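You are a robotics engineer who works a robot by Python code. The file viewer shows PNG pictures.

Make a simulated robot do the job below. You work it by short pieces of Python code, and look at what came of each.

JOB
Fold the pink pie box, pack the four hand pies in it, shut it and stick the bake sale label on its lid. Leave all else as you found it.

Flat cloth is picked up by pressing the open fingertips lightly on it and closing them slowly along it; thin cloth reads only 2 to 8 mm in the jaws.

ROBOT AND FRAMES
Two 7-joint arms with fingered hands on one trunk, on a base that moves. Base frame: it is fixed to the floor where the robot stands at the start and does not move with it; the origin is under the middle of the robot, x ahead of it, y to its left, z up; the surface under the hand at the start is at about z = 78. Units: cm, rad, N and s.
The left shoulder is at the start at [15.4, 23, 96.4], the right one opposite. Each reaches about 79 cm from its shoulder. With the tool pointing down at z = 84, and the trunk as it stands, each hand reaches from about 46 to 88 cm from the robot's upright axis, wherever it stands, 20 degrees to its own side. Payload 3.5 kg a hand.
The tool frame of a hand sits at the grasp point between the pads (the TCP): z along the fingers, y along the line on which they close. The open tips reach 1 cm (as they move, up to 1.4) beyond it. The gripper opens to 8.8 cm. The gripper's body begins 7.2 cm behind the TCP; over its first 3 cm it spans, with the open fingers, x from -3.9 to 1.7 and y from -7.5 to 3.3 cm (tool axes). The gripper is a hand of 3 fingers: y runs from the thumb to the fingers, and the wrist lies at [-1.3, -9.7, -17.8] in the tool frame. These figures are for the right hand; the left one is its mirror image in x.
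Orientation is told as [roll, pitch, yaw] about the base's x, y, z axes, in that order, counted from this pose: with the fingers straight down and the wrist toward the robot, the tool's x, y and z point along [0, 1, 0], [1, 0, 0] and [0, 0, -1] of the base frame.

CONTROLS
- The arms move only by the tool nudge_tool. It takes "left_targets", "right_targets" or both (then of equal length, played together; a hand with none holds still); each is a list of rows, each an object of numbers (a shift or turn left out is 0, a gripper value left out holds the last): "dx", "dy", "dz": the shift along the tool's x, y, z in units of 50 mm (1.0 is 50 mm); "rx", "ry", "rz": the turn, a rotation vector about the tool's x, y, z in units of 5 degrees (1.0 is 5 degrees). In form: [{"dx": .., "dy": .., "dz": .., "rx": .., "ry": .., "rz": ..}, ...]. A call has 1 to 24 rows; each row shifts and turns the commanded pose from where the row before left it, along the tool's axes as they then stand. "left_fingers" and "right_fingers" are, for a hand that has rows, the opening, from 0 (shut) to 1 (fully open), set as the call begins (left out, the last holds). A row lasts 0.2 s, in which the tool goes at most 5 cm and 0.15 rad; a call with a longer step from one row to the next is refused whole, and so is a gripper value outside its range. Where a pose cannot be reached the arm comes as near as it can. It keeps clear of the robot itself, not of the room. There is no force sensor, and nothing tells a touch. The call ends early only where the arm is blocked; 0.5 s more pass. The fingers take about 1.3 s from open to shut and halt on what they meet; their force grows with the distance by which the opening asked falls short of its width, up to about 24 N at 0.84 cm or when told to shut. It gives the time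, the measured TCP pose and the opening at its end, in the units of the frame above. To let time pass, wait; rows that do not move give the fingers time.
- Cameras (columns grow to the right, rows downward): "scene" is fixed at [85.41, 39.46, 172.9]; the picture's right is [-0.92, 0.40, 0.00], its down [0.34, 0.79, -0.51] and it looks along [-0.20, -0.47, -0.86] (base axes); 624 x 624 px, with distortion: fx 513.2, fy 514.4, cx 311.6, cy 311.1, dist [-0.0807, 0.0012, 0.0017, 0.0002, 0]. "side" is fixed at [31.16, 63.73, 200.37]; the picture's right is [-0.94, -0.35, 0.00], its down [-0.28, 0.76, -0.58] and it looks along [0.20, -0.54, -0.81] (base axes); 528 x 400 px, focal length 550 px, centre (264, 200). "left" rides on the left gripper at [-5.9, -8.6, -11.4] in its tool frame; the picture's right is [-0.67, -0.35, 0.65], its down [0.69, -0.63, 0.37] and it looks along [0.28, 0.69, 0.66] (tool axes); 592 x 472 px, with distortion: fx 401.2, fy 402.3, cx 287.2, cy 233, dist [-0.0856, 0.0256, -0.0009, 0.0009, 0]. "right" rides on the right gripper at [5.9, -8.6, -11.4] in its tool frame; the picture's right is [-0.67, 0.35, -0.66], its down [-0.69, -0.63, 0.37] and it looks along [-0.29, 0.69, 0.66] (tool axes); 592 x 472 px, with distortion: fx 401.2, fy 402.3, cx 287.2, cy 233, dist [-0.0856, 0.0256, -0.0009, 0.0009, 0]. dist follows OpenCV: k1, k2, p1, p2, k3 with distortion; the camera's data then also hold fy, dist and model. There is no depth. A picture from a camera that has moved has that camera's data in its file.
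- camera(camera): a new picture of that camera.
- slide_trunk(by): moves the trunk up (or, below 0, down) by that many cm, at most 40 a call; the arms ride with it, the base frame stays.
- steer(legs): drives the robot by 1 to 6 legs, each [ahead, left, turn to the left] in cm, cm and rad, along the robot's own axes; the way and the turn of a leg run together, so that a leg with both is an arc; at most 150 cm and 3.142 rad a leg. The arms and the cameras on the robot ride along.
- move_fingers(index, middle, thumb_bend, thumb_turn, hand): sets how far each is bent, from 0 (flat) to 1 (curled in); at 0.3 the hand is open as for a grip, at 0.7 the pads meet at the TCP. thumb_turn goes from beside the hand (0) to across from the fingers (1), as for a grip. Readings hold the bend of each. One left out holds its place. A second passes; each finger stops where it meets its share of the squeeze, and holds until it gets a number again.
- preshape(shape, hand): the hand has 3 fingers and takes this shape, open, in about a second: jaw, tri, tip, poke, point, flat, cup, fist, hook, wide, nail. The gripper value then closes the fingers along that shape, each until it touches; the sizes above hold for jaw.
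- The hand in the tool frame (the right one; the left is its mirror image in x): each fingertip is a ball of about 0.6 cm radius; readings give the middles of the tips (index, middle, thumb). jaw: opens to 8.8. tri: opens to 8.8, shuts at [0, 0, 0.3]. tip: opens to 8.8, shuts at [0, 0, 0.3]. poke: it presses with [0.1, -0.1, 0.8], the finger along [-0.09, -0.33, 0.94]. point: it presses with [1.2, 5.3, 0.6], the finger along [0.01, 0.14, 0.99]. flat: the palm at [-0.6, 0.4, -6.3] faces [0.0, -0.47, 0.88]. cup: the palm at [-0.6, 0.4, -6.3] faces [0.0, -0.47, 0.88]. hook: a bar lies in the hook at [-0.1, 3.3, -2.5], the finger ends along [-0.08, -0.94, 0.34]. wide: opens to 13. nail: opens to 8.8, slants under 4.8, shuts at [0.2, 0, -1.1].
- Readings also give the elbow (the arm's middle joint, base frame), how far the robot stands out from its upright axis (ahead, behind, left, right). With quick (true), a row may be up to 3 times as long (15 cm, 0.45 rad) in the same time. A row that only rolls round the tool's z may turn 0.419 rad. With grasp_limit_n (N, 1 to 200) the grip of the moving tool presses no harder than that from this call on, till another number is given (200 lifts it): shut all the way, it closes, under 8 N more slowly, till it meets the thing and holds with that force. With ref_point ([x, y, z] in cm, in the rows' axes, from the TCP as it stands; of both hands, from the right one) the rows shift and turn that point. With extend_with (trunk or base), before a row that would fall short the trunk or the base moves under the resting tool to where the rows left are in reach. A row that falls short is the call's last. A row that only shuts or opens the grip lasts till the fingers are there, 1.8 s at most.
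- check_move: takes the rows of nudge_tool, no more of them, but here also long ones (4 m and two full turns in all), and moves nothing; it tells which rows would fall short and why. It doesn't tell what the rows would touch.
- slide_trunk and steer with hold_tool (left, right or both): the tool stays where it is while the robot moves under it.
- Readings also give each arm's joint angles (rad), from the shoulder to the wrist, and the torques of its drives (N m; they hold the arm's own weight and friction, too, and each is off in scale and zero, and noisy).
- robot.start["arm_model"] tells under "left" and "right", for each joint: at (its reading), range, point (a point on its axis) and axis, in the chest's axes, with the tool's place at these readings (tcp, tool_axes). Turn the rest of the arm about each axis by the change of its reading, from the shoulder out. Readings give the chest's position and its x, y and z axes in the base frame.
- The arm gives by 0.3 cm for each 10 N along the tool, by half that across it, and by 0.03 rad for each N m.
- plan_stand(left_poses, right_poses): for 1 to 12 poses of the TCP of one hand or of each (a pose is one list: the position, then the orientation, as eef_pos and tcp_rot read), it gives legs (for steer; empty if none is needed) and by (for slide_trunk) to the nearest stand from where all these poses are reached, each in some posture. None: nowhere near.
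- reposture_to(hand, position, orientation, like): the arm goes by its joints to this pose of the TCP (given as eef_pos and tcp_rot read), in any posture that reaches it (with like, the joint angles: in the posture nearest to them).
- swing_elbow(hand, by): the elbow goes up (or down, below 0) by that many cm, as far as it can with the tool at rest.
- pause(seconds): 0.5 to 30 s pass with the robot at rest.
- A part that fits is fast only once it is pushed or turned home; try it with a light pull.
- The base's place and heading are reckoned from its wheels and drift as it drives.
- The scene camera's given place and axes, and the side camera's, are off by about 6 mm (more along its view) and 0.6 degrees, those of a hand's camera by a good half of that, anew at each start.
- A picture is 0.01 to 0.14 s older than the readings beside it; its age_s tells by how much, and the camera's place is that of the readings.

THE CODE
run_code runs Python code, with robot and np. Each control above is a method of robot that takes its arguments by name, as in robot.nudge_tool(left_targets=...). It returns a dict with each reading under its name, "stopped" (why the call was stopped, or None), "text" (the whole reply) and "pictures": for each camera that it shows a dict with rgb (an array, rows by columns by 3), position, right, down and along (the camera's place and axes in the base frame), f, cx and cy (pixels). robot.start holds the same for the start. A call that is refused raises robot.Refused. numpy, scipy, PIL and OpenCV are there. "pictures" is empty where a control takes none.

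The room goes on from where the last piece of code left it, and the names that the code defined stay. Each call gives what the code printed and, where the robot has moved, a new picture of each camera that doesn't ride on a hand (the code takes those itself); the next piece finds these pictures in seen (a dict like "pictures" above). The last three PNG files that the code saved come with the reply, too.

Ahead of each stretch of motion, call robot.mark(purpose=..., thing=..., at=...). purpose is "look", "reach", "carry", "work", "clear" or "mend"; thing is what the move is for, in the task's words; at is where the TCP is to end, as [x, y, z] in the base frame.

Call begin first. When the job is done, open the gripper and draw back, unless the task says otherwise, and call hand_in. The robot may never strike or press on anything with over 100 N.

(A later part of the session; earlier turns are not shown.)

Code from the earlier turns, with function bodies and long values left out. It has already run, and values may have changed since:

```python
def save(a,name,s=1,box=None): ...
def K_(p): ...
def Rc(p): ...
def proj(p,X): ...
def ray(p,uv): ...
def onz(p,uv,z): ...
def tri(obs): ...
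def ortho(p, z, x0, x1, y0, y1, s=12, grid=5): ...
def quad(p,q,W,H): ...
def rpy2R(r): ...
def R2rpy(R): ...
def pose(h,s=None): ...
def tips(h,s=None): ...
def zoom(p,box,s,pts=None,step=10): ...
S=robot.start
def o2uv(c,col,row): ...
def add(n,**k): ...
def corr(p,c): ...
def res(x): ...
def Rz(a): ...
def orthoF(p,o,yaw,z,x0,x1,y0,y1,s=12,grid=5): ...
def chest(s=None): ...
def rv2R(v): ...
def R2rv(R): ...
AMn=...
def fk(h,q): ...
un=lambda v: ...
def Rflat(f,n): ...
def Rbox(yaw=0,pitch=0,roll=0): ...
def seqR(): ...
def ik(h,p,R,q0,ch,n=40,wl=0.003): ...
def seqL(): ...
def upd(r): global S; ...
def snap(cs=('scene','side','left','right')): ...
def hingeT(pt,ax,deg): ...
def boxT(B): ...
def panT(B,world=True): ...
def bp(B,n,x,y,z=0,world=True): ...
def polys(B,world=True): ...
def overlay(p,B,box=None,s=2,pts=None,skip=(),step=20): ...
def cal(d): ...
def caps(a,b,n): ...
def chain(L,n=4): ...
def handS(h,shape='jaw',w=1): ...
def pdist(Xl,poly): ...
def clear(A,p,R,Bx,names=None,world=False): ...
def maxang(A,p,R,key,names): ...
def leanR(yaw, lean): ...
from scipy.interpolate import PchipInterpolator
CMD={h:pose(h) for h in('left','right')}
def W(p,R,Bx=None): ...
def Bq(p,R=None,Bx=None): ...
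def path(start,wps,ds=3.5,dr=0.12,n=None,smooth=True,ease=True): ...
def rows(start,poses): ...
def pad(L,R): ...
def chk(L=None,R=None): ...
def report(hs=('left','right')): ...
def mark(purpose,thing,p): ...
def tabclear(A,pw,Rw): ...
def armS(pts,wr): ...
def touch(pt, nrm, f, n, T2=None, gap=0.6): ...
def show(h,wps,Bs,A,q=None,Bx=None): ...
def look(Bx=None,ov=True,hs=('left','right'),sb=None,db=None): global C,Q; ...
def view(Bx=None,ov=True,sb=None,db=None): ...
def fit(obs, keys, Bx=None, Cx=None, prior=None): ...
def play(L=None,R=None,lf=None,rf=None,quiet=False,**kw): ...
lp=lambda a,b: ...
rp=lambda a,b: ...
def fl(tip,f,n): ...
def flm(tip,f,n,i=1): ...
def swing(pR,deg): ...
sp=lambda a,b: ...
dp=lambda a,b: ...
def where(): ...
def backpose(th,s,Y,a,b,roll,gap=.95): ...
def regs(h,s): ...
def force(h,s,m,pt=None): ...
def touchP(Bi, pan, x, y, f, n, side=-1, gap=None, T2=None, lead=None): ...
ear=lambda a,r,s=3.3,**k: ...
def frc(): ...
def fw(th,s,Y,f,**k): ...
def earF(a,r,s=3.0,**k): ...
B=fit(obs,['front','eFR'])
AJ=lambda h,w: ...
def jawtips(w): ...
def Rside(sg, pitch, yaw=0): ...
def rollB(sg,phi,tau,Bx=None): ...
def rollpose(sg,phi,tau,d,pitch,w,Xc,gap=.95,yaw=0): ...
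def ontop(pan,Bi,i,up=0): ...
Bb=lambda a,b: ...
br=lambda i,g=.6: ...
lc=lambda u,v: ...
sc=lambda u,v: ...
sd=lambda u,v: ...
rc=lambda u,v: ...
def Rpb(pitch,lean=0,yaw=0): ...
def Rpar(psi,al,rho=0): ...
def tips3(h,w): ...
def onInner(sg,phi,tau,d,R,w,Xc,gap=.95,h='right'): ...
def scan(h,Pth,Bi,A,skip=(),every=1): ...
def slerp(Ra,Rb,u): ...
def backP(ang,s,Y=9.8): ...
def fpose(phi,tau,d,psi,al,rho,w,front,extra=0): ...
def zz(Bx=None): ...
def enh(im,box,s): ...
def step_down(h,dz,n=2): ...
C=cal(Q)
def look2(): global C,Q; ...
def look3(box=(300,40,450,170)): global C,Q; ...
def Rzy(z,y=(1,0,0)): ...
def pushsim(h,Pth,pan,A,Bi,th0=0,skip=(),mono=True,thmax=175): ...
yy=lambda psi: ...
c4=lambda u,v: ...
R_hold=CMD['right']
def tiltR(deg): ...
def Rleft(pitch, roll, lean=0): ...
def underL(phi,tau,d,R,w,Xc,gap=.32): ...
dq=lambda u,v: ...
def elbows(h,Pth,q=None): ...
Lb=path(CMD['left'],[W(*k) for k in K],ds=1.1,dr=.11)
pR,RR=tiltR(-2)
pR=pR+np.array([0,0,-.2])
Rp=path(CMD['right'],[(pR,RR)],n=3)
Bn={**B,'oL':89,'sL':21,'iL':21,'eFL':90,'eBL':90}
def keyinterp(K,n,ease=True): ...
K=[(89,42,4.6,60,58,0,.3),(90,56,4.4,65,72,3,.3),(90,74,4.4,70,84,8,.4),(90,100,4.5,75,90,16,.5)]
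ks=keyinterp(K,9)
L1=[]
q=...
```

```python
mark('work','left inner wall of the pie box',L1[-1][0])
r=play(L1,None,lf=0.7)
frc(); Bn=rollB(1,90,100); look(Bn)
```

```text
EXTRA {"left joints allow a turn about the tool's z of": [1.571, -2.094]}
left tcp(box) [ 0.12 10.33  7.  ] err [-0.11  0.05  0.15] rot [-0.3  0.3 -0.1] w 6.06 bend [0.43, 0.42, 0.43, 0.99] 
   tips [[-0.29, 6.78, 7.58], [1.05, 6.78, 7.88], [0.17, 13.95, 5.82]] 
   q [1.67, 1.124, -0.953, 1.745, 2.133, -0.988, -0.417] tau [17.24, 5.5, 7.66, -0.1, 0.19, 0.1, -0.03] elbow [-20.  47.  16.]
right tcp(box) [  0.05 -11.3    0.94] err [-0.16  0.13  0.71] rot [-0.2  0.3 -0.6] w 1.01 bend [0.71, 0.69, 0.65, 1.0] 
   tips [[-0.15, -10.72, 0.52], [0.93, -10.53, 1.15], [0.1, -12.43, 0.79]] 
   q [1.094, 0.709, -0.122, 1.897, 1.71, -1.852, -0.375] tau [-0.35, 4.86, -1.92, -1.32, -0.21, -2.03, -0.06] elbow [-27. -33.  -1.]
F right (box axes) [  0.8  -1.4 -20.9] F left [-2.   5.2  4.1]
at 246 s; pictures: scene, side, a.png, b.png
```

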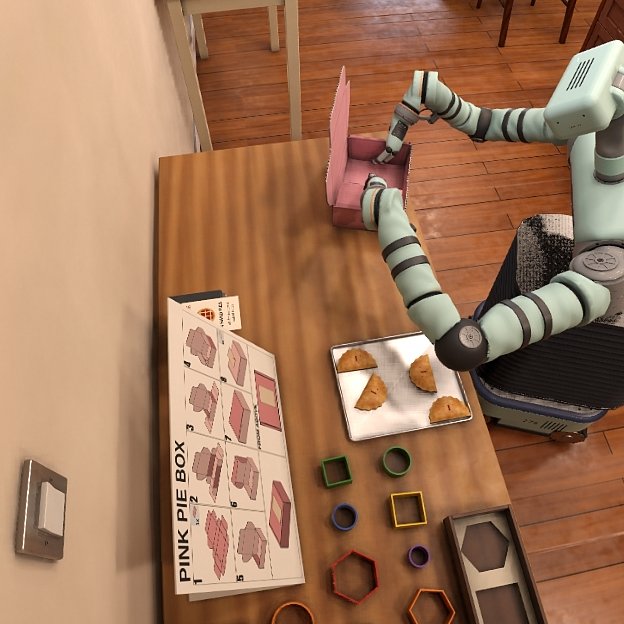

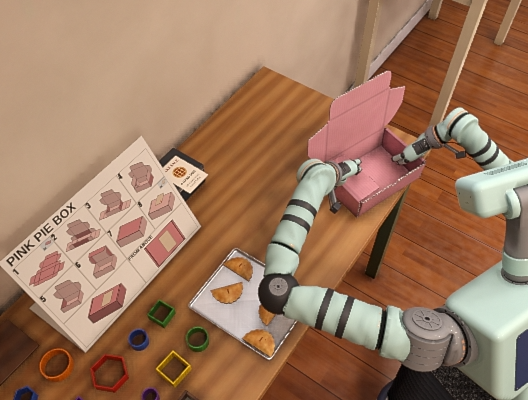

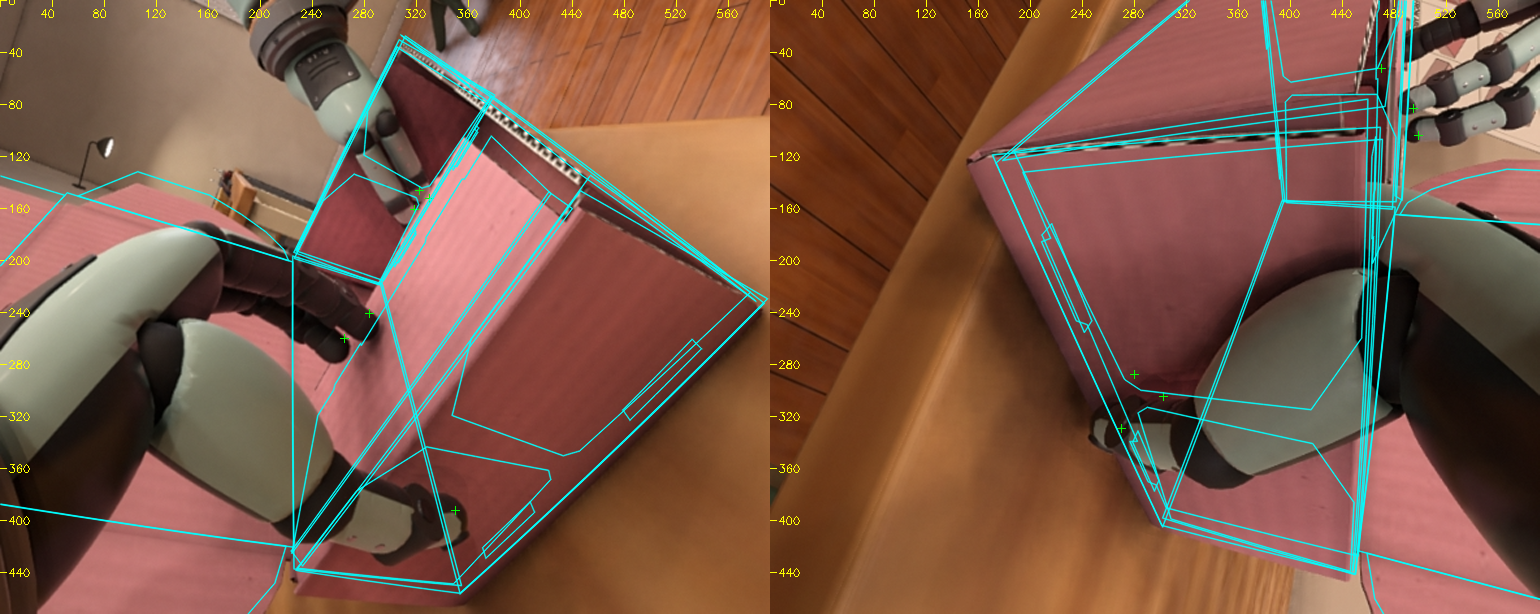

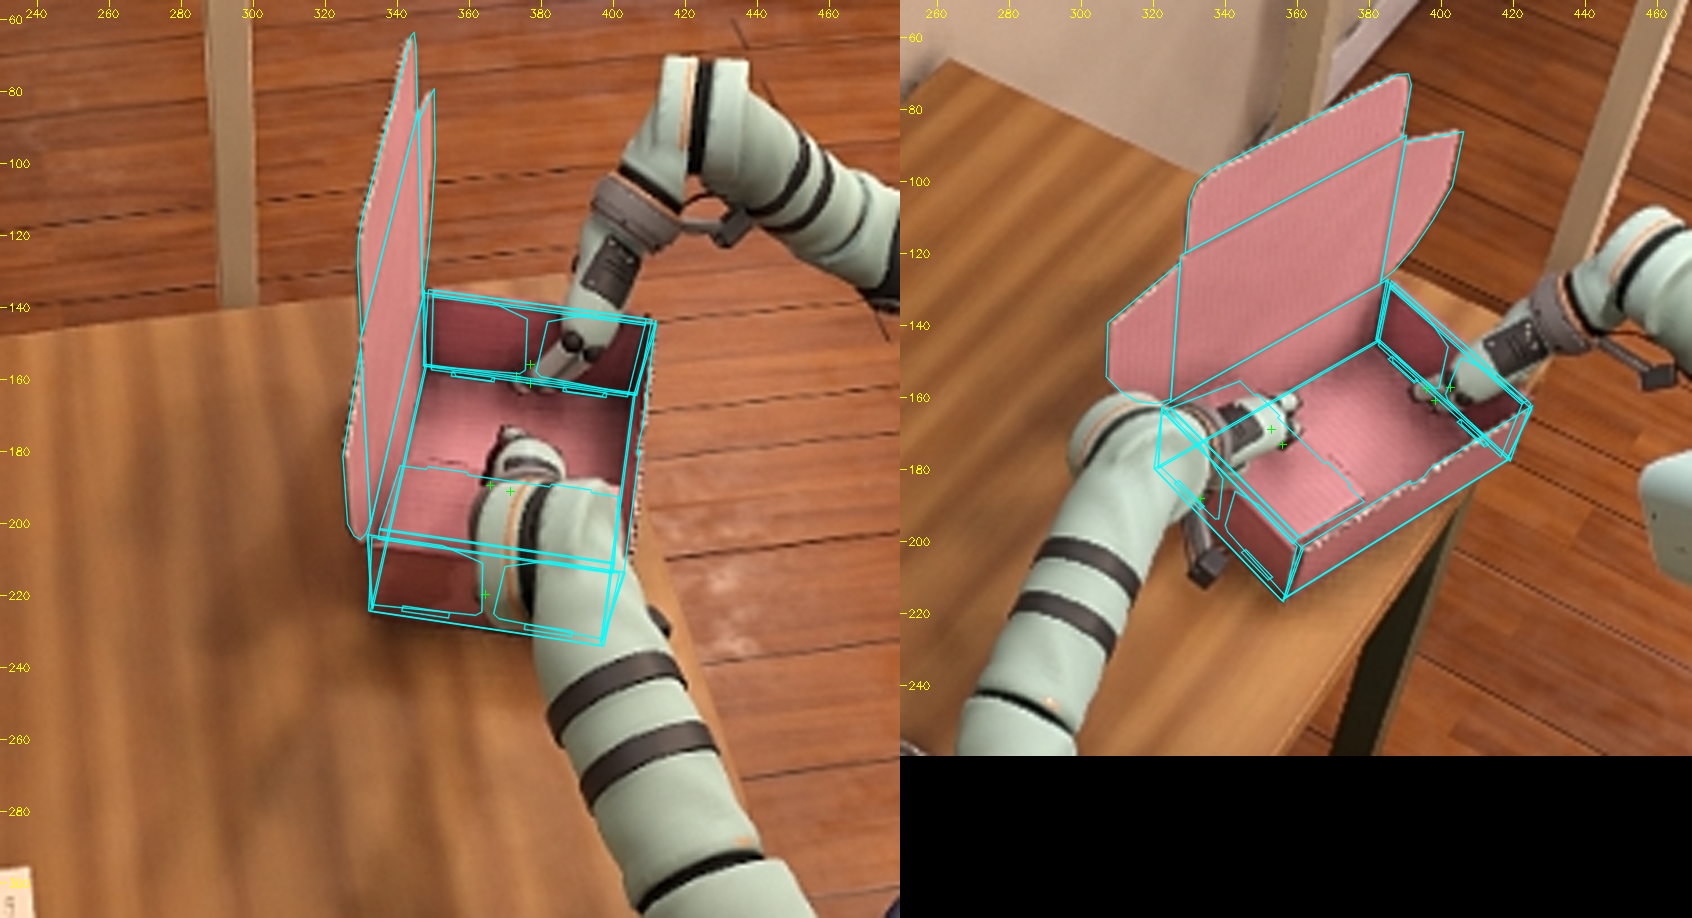

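```python
K=[(90,100,4.5,75,90,16,.5,.7),(90,120,4.8,83,90,25,.5,.62),(90,142,5.2,90,90,32,.5,.5)]
ks=keyinterp(K,7); L2=[]
q=np.array(S['left_joint angles'])
for i,(phi,tau,d,pi_,ro,le,Xc,w) in enumerate(ks):
    w=max(.5,.7-(i+1)*.2/1.3); R=Rleft(pi_,ro,le); p,R=underL(phi,tau,d,R,w,Xc); L2.append(W(p,R))
    Bi=rollB(1,phi,tau); A=AJ('left',w); c=sorted(clear(A,p,R,Bi).items(),key=lambda k:k[1][0])[:4]
    q,e1,_,pts=ik('left',*L2[-1],q,chest())
    print(i,round(tau),round(w,2),p.round(2),c,round(e1,1),q.round(1),pts[3][2].round(1), (p+tips3('left',w)@R.T).round(1).tolist())
r=chk(L2)
print(AMn['left']['rg'])
a=enh(C['left']['rgb'],(200,60,592,472),2.5) if True else None
save(a,'c.png')
```

```text
0 104 0.55 [0.23 9.57 6.8 ] [('oL', (-0.0, 35)), ('iL', (0.12, 11)), ('sL', (0.19, 33)), ('eBL', (0.4, 35))] 0.0 [ 1.7  1.1 -1.   1.7  2.  -1.  -0.4] 94.6 [[-0.2, 6.6, 7.1], [1.2, 6.6, 7.5], [0.3, 12.5, 5.9]]
1 110 0.5 [0.22 8.41 8.89] [('sL', (0.11, 35)), ('iL', (0.11, 35)), ('oL', (0.64, 35)), ('eBL', (1.75, 35))] 0.0 [ 1.8  1.1 -1.   1.8  2.  -1.  -0.3] 96.2 [[-0.2, 5.6, 9.0], [1.2, 5.7, 9.5], [0.3, 11.2, 8.2]]
2 117 0.5 [0.21 7.96 8.6 ] [('iL', (0.12, 35)), ('sL', (0.13, 35)), ('oL', (0.75, 35)), ('eBL', (1.69, 35))] 0.0 [ 1.8  1.1 -1.   1.8  1.9 -1.  -0.2] 96.4 [[-0.2, 5.2, 8.6], [1.2, 5.2, 9.1], [0.3, 10.8, 8.0]]
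3 123 0.5 [0.2  7.53 8.18] [('iL', (0.12, 35)), ('sL', (0.27, 35)), ('oL', (0.92, 35)), ('eBL', (1.6, 35))] 0.0 [ 1.8  1.  -1.   1.8  1.8 -1.1 -0.2] 96.6 [[-0.1, 4.8, 8.0], [1.1, 4.8, 8.6], [0.3, 10.3, 7.7]]
4 130 0.5 [0.19 7.12 7.63] [('iL', (0.12, 35)), ('sL', (0.51, 34)), ('oL', (1.16, 34)), ('eBL', (1.52, 35))] 0.0 [ 1.8  1.  -1.1  1.8  1.7 -1.1 -0.1] 96.7 [[-0.1, 4.4, 7.3], [1.1, 4.3, 8.0], [0.3, 10.0, 7.3]]
5 138 0.5 [0.19 6.77 6.96] [('iL', (0.12, 35)), ('sL', (0.7, 33)), ('oL', (1.34, 33)), ('eBL', (1.47, 35))] 0.0 [ 1.8  1.  -1.1  1.8  1.7 -1.1 -0.1] 96.6 [[-0.1, 4.0, 6.5], [1.1, 4.0, 7.2], [0.3, 9.6, 6.7]]
6 142 0.5 [0.18 6.6  6.49] [('iL', (0.12, 35)), ('sL', (0.78, 31)), ('oL', (1.43, 31)), ('eBL', (1.48, 35))] 0.0 [ 1.8  1.  -1.1  1.9  1.6 -1.1 -0.1] 96.5 [[-0.1, 3.8, 6.0], [1.1, 3.8, 6.7], [0.3, 9.4, 6.3]]
every row is in reach
left fingertips at the last pose, as now bent (base frame): [[38.4, -34.2, 84.4], [39.2, -35.0, 85.2], [42.8, -28.4, 84.8]]
[[-1.15192  2.96706]
 [-0.40143  2.56563]
 [-2.56563  2.56563]
 [ 0.03491  2.51327]
 [-2.86234  2.86234]
 [-2.86234  2.86234]
 [-3.00197  3.00197]]
at 246 s; pictures: scene, side, c.png
```

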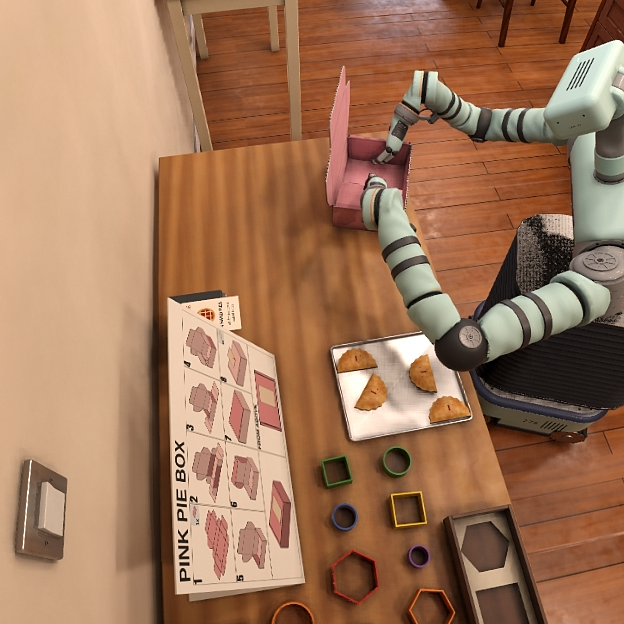

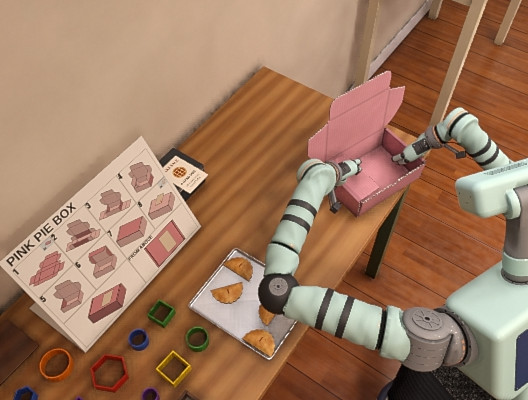

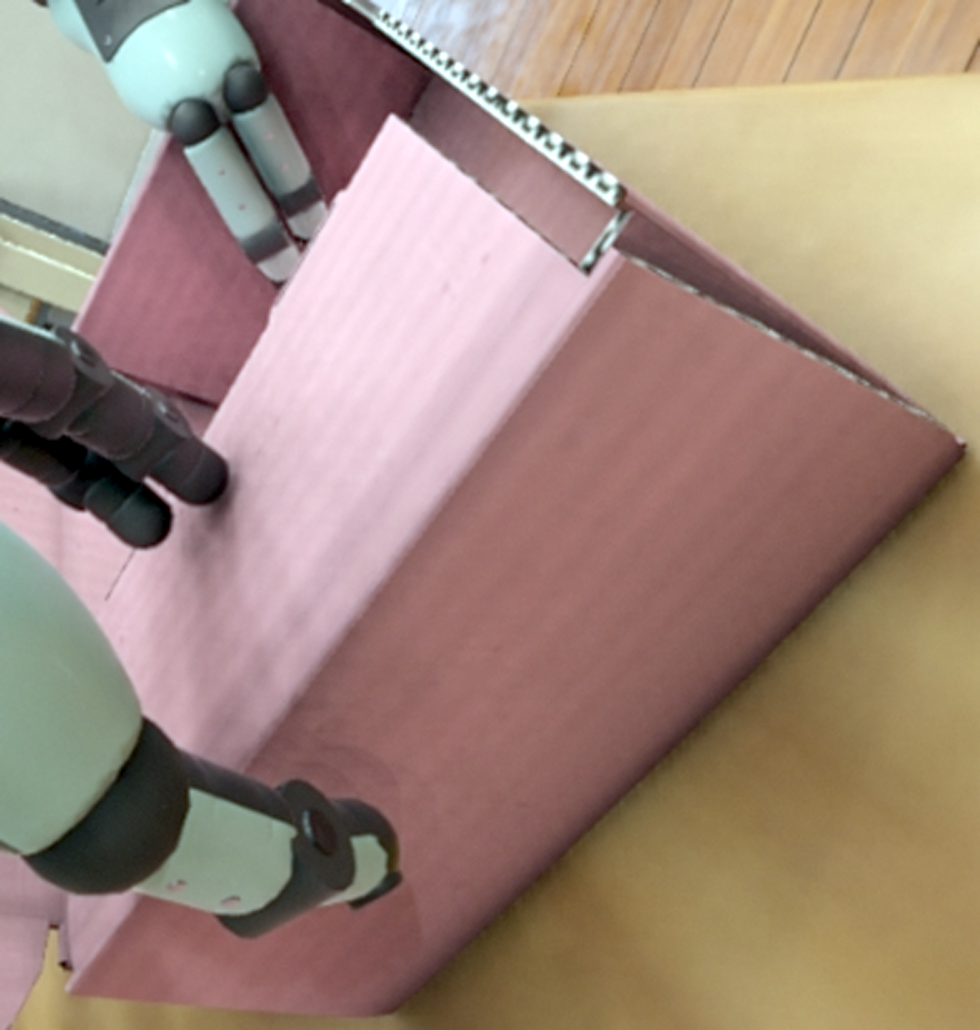

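```python
K=[(90,100,4.7,75,90,16,.5),(90,120,5.0,83,90,25,.5),(90,140,5.7,90,90,32,.5)]
ks=keyinterp(K,7); L2=[]
q=np.array(S['left_joint angles'])
for i,(phi,tau,d,pi_,ro,le,Xc) in enumerate(ks):
    w=.57; R=Rleft(pi_,ro,le); p,R=onInner(1,phi,tau,d,R,w,Xc,h='left'); L2.append(W(p,R))
    Bi=rollB(1,phi,tau); A=AJ('left',w); c=sorted(clear(A,p,R,Bi).items(),key=lambda k:k[1][0])[:4]
    q,e1,_,pts=ik('left',*L2[-1],q,chest())
    print(i,round(tau),round(w,2),p.round(2),c,round(e1,1),q.round(1),pts[3][2].round(1), (p+tips3('left',w)@R.T).round(1).tolist())
r=chk(L2)
```

```text
0 104 0.57 [0.23 9.49 6.75] [('oL', (0.02, 35)), ('iL', (0.16, 11)), ('sL', (0.2, 33)), ('eBL', (0.41, 35))] 0.0 [ 1.7  1.1 -1.   1.7  2.  -1.  -0.4] 94.6 [[-0.2, 6.4, 7.1], [1.2, 6.5, 7.5], [0.3, 12.5, 5.8]]
1 110 0.57 [0.22 9.44 6.3 ] [('oL', (0.01, 35)), ('iL', (0.16, 11)), ('sL', (0.18, 31)), ('eBL', (0.39, 35))] 0.0 [ 1.7  1.1 -1.   1.8  1.9 -1.  -0.3] 94.8 [[-0.2, 6.4, 6.5], [1.2, 6.4, 6.9], [0.3, 12.5, 5.5]]
2 117 0.57 [0.21 9.43 5.81] [('oL', (0.02, 35)), ('sL', (0.13, 30)), ('iL', (0.16, 11)), ('eBL', (0.39, 35))] 0.0 [ 1.7  1.1 -1.   1.8  1.9 -1.  -0.3] 95.0 [[-0.2, 6.3, 5.8], [1.2, 6.4, 6.3], [0.3, 12.5, 5.2]]
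3 123 0.57 [0.2  9.46 5.29] [('oL', (0.06, 30)), ('sL', (0.07, 30)), ('iL', (0.15, 11)), ('eBL', (0.44, 35))] 0.0 [ 1.7  1.1 -1.   1.8  1.8 -1.  -0.2] 95.0 [[-0.1, 6.4, 5.2], [1.1, 6.4, 5.7], [0.3, 12.6, 4.8]]
4 130 0.57 [0.19 9.53 4.71] [('oL', (-0.04, 29)), ('sL', (-0.04, 29)), ('iL', (0.15, 11)), ('eFL', (0.44, 30))] 0.0 [ 1.7  1.1 -1.   1.9  1.7 -1.  -0.2] 95.0 [[-0.1, 6.5, 4.4], [1.1, 6.4, 5.1], [0.3, 12.7, 4.3]]
5 136 0.57 [0.19 9.65 4.08] [('oL', (-0.12, 27)), ('sL', (-0.12, 27)), ('iL', (0.15, 11)), ('eFL', (0.34, 29))] 0.0 [ 1.7  1.1 -1.1  1.9  1.6 -1.  -0.2] 95.0 [[-0.1, 6.6, 3.7], [1.1, 6.6, 4.4], [0.3, 12.8, 3.8]]
6 140 0.57 [0.18 9.76 3.69] [('oL', (-0.09, 27)), ('sL', (-0.07, 27)), ('iL', (0.15, 11)), ('eFL', (0.28, 27))] 0.0 [ 1.7  1.1 -1.1  1.9  1.6 -1.  -0.1] 94.9 [[-0.1, 6.7, 3.2], [1.1, 6.7, 3.9], [0.3, 12.9, 3.5]]
every row is in reach
left fingertips at the last pose, as now bent (base frame): [[40.2, -31.6, 81.6], [41.1, -32.4, 82.4], [44.6, -25.7, 82.0]]
at 246 s; pictures: scene, side
```

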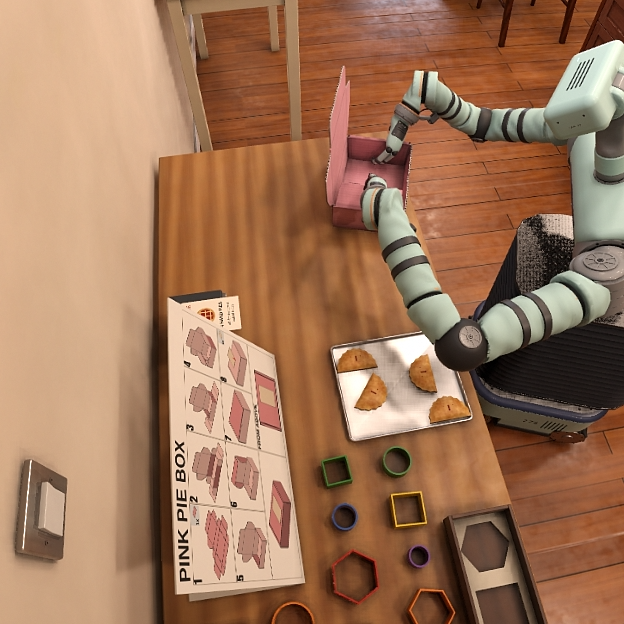

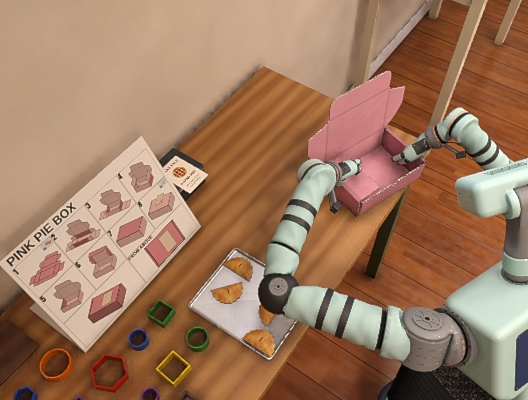

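```python
K=[(90,100,4.6,75,90,16,.5),(90,120,5.0,83,90,25,.5),(90,141,5.6,90,90,32,.5)]
ks=keyinterp(K,7); L2=[]
for i,(phi,tau,d,pi_,ro,le,Xc) in enumerate(ks):
    R=Rleft(pi_,ro,le); p,R=onInner(1,phi,tau,d,R,.61,Xc,h='left'); L2.append(W(p,R))
mark('work','left inner wall of the pie box',L2[-1][0])
r=play(L2,None,lf=0.61)
frc(); Bn=rollB(1,90,141); look(Bn)
save(enh(C['left']['rgb'],(200,60,592,472),2.5),'c.png')
```

```text
EXTRA {"left joints allow a turn about the tool's z of": [4.014, -2.793]}
left tcp(box) [-0.03  9.87  4.  ] err [-0.22 -0.2   0.32] rot [-0.1 -0.1 -0.2] w 5.54 bend [0.44, 0.46, 0.45, 0.99] 
   tips [[-0.25, 6.5, 3.37], [0.87, 6.58, 4.25], [0.09, 13.24, 3.75]] 
   q [1.782, 1.122, -1.136, 1.939, 1.607, -0.988, -0.134] tau [16.54, 4.15, 7.23, -0.52, 0.25, -0.16, 0.0] elbow [-20.  46.  18.]
right tcp(box) [  0.05 -11.3    0.96] err [-0.16  0.13  0.73] rot [-0.2  0.2 -0.6] w 1.0 bend [0.71, 0.68, 0.65, 1.0] 
   tips [[-0.15, -10.72, 0.54], [0.97, -10.45, 1.25], [0.1, -12.43, 0.81]] 
   q [1.1, 0.714, -0.12, 1.901, 1.717, -1.855, -0.37] tau [-0.28, 5.82, -2.04, -1.51, -0.29, -2.22, -0.02] elbow [-27. -33.  -1.]
F right (box axes) [ -0.1  -2.7 -21. ] F left [-4.8  6.   5.1]
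at 248 s; pictures: scene, side, a.png, b.png, c.png
```

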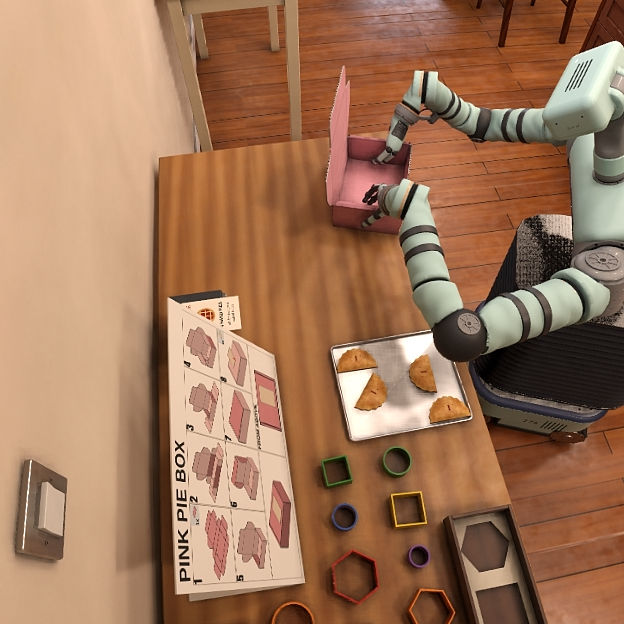

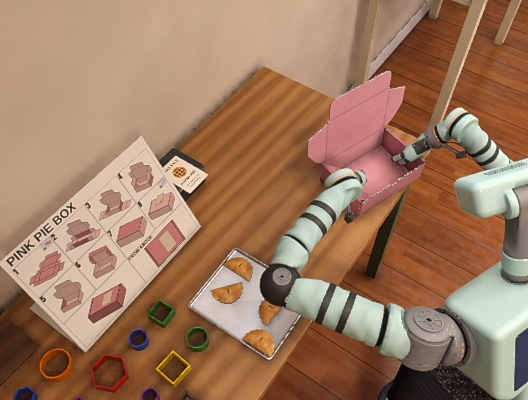

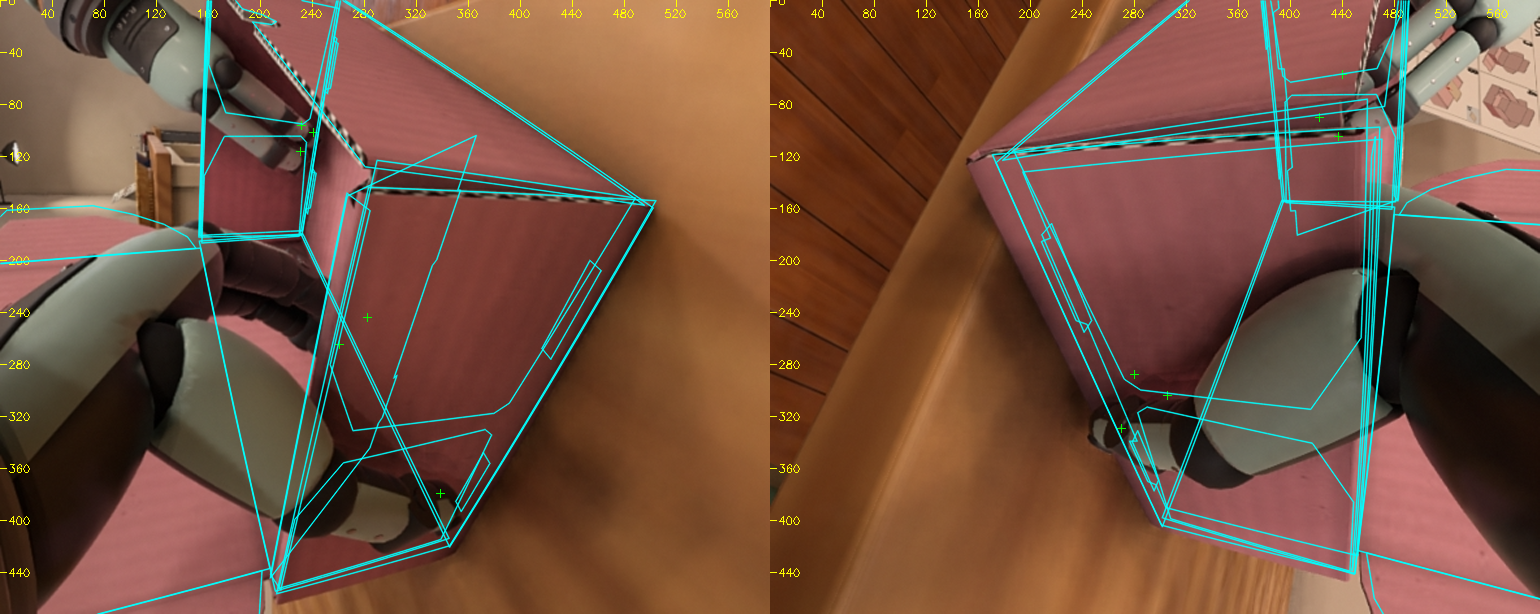

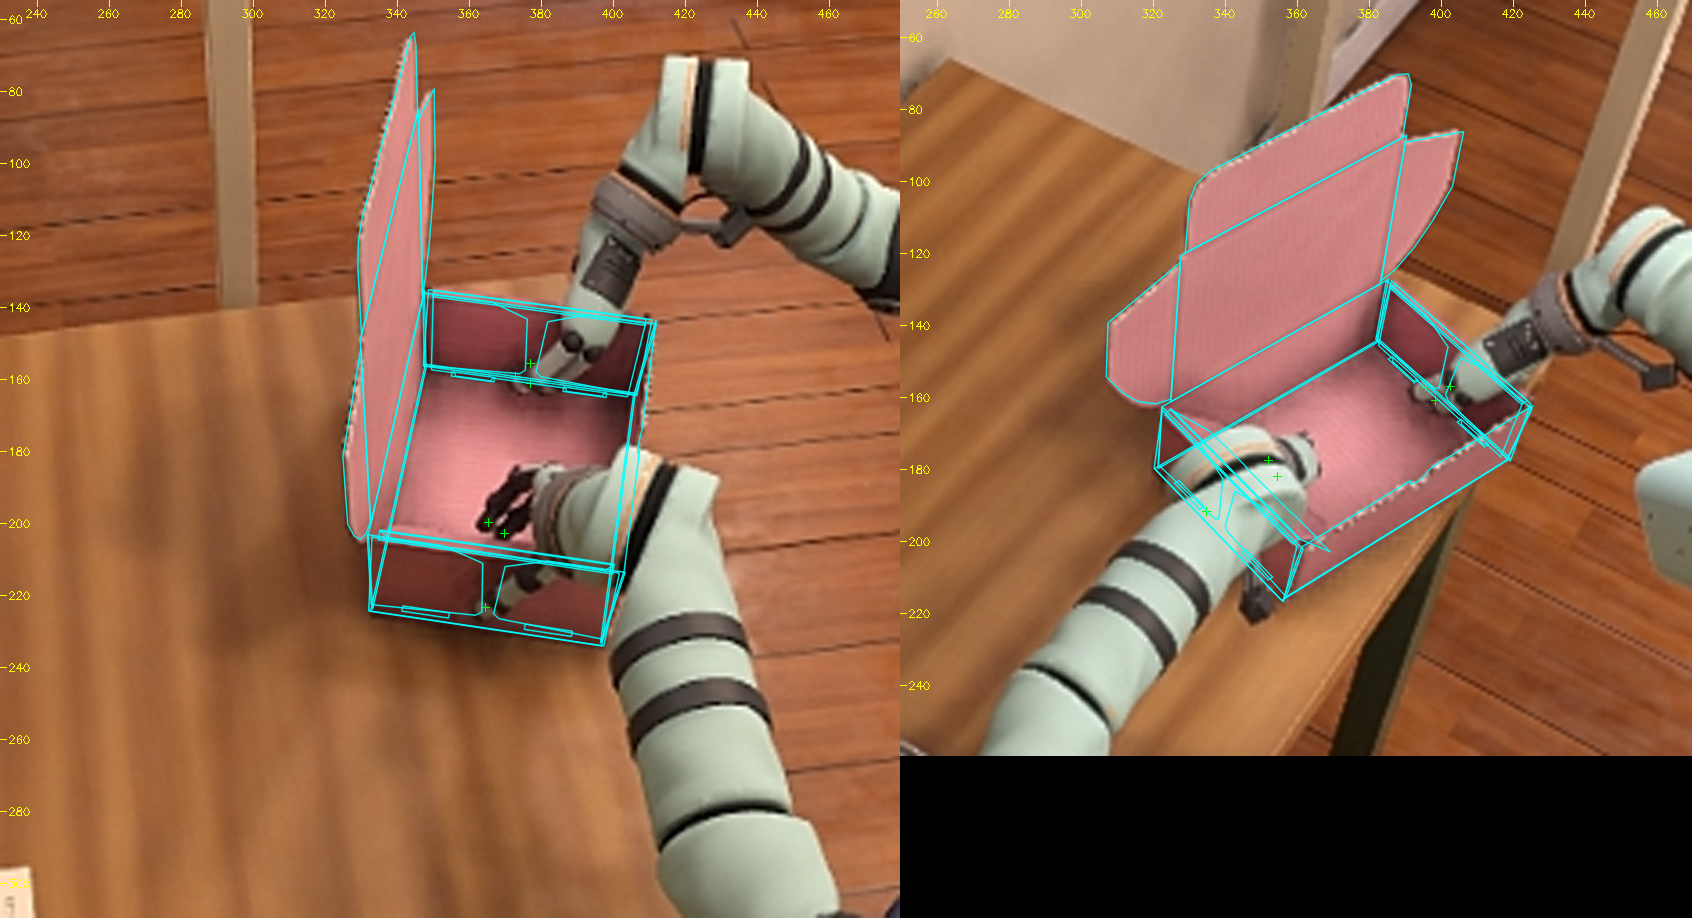

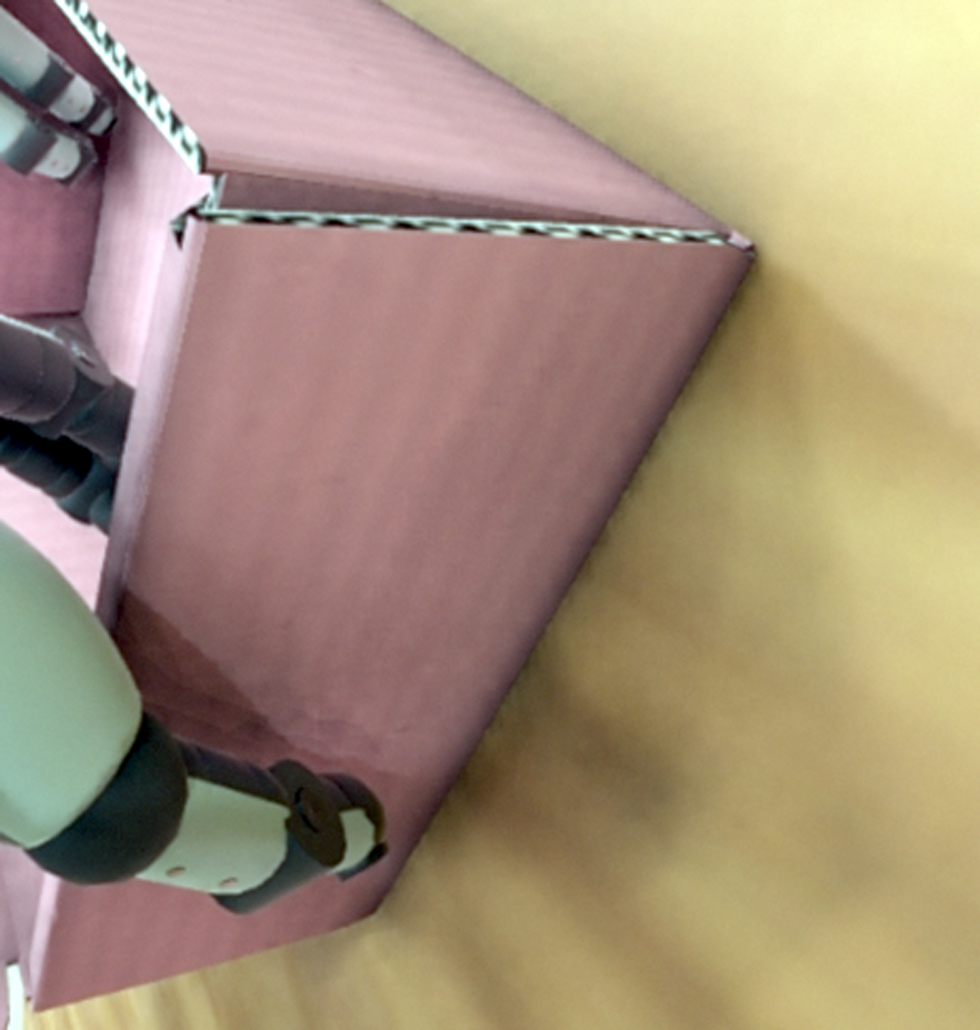

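```python
RL=Rleft(90,90,32)
tg=W(np.array([.2,11.65,1.75]),RL)
mark('work','left inner wall of the pie box',tg[0])
L3=path(CMD['left'],[tg],n=3)
r=play(L3+[tg]*2,None,lf=0.1)
frc(); Bn={**B,'oL':90,'sL':80,'iL':98}; look(Bn)
save(enh(C['left']['rgb'],(200,60,592,472),2.5),'c.png')
```

```text
EXTRA {"left joints allow a turn about the tool's z of": [4.014, -2.967]}
left tcp(box) [ 0.06 11.67  1.74] err [-0.14  0.02 -0.01] rot [-0.2 -0.1 -0.2] w 2.69 bend [0.55, 0.57, 0.63, 1.0] 
   tips [[-0.16, 9.41, 1.24], [1.02, 9.51, 1.92], [-0.05, 12.3, 1.64]] 
   q [1.716, 1.162, -1.134, 1.958, 1.58, -0.939, -0.185] tau [15.91, 5.72, 7.45, -0.34, 0.25, -0.12, 0.04] elbow [-21.  47.  17.]
right tcp(box) [  0.04 -11.31   0.96] err [-0.17  0.12  0.73] rot [-0.2  0.2 -0.6] w 1.01 bend [0.71, 0.68, 0.65, 1.0] 
   tips [[-0.16, -10.72, 0.54], [0.96, -10.45, 1.25], [0.09, -12.44, 0.81]] 
   q [1.1, 0.714, -0.12, 1.902, 1.717, -1.855, -0.368] tau [-0.16, 6.1, -2.09, -1.79, -0.33, -2.25, -0.07] elbow [-27. -33.  -1.]
F right (box axes) [  0.7  -2.6 -21.4] F left [-5.4  6.8  6.2]
at 251 s; pictures: scene, side, a.png, b.png, c.png
```

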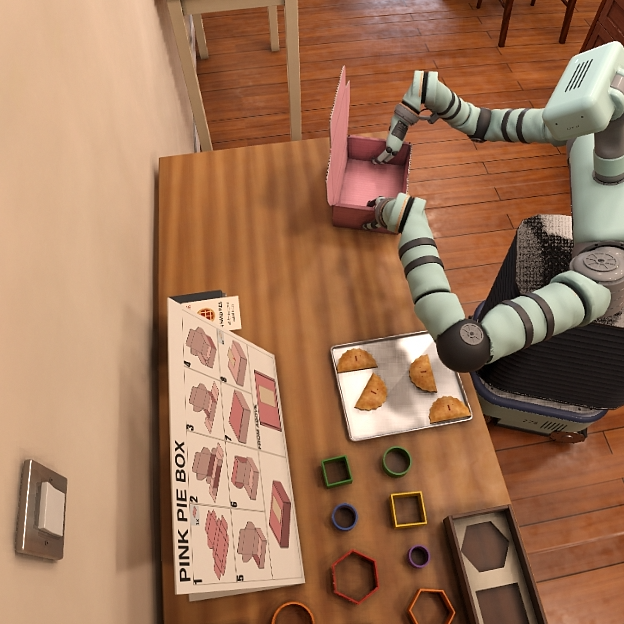

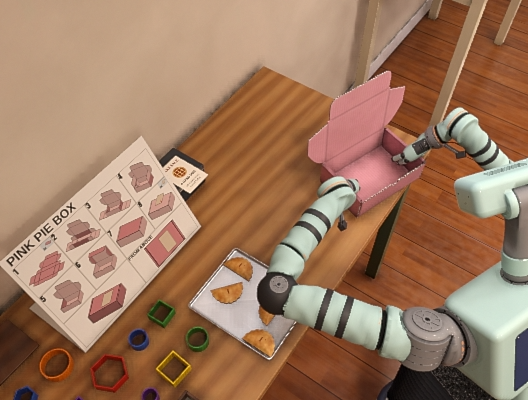

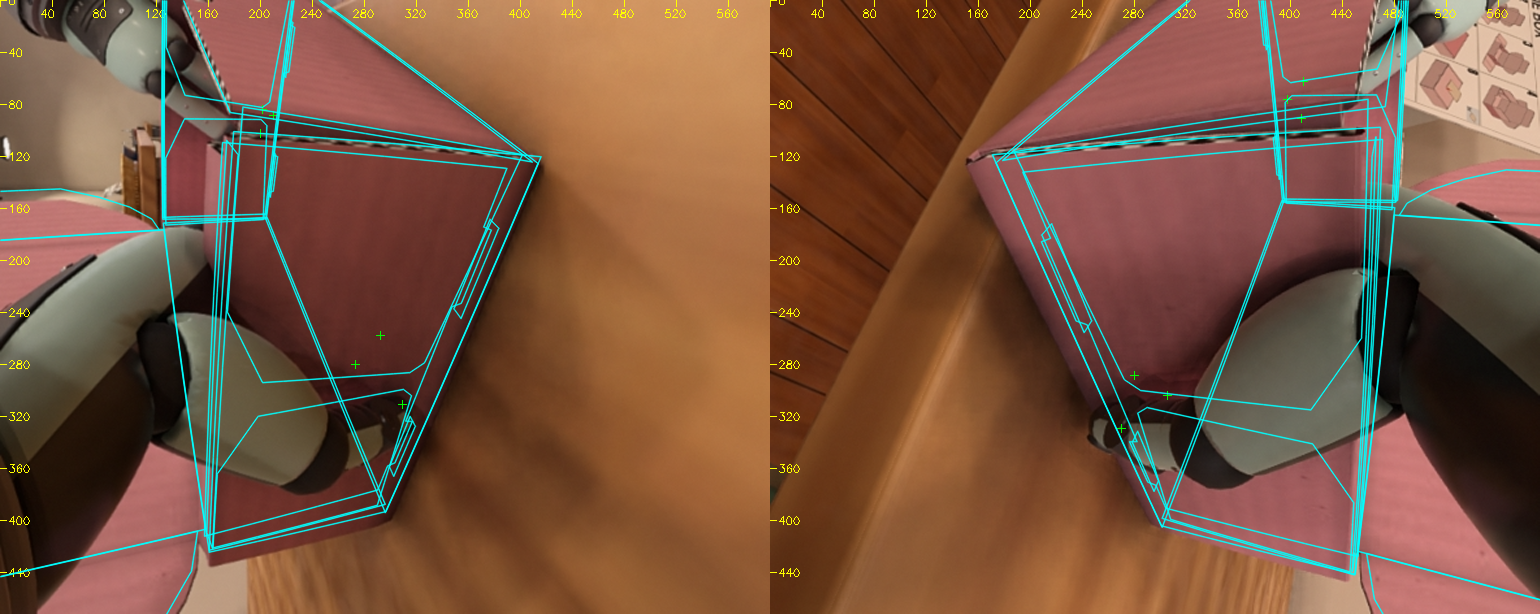

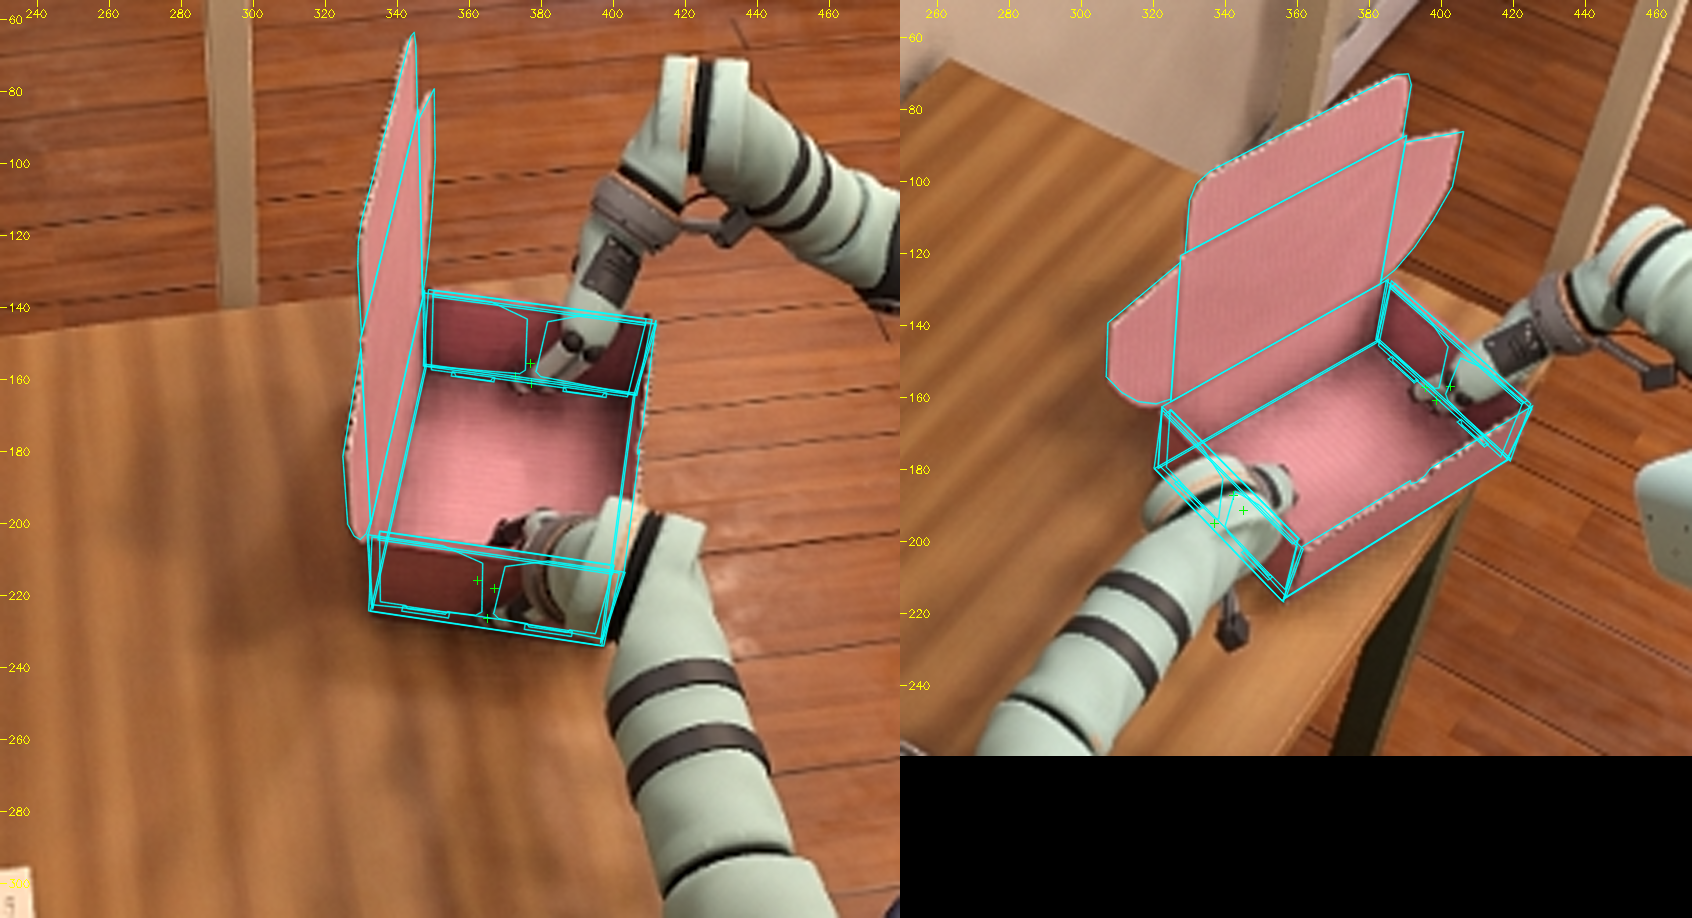

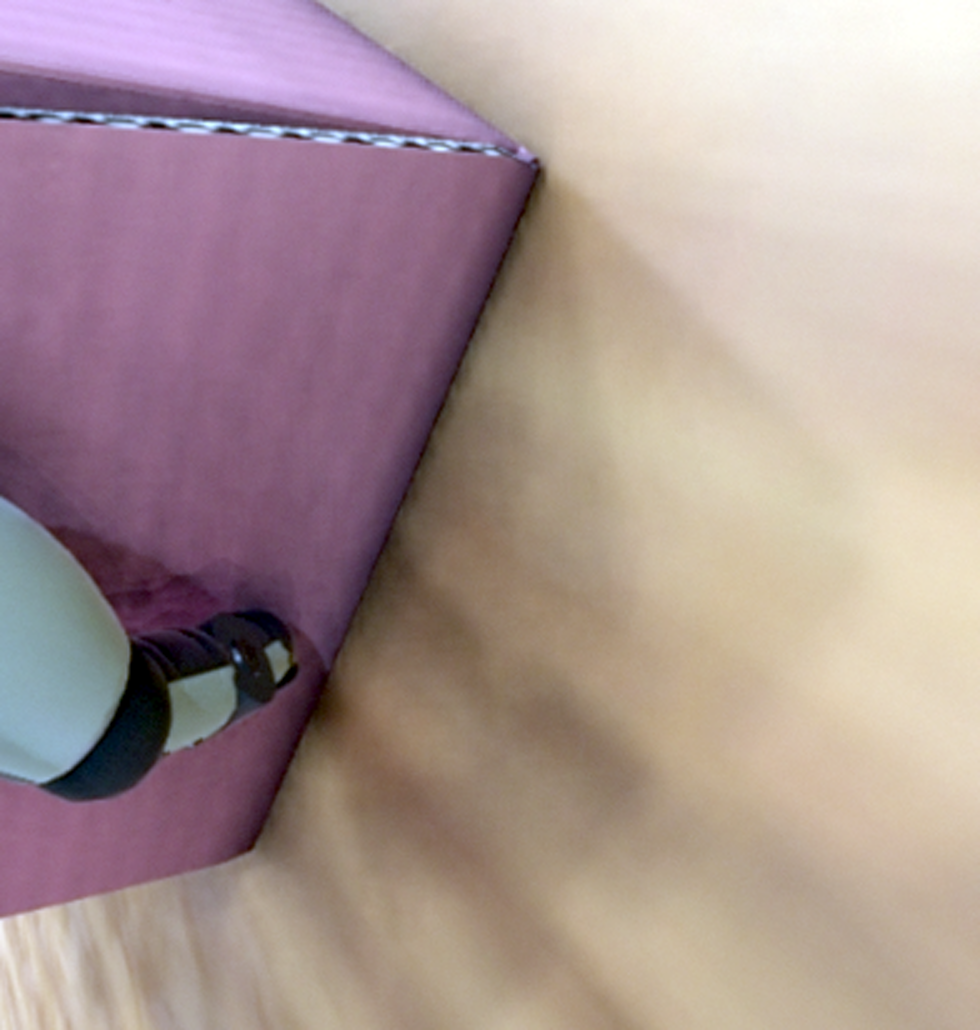

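```python
tg=W(np.array([.2,11.65,1.85]),Rleft(87,90,32))
r=play([tg]*4,None,lf=0.06,grasp_limit_n=200)
frc(); look(Bn)
```

```text
EXTRA {"left joints allow a turn about the tool's z of": [4.014, -2.967]}
left tcp(box) [ 0.25 11.87  1.74] err [ 0.05  0.22 -0.11] rot [0.9 0.3 0.4] w 1.52 bend [0.64, 0.63, 0.67, 1.0] 
   tips [[-0.03, 10.53, 1.31], [1.22, 10.53, 2.03], [0.19, 12.28, 1.68]] 
   q [1.695, 1.175, -1.121, 1.963, 1.573, -0.904, -0.183] tau [17.69, 2.74, 8.87, 0.05, 0.24, 0.59, -0.09] elbow [-21.  48.  17.]
right tcp(box) [  0.04 -11.29   0.96] err [-0.16  0.14  0.73] rot [-0.2  0.2 -0.6] w 1.01 bend [0.71, 0.68, 0.65, 1.0] 
   tips [[-0.15, -10.71, 0.54], [0.96, -10.44, 1.25], [0.09, -12.42, 0.81]] 
   q [1.1, 0.714, -0.12, 1.901, 1.717, -1.854, -0.372] tau [0.09, 5.35, -2.17, -1.57, -0.19, -2.03, -0.03] elbow [-27. -33.  -1.]
F right (box axes) [  0.8  -1.4 -21.3] F left [-3.2  2.   6.9]
at 252 s; pictures: scene, side, a.png, b.png
```

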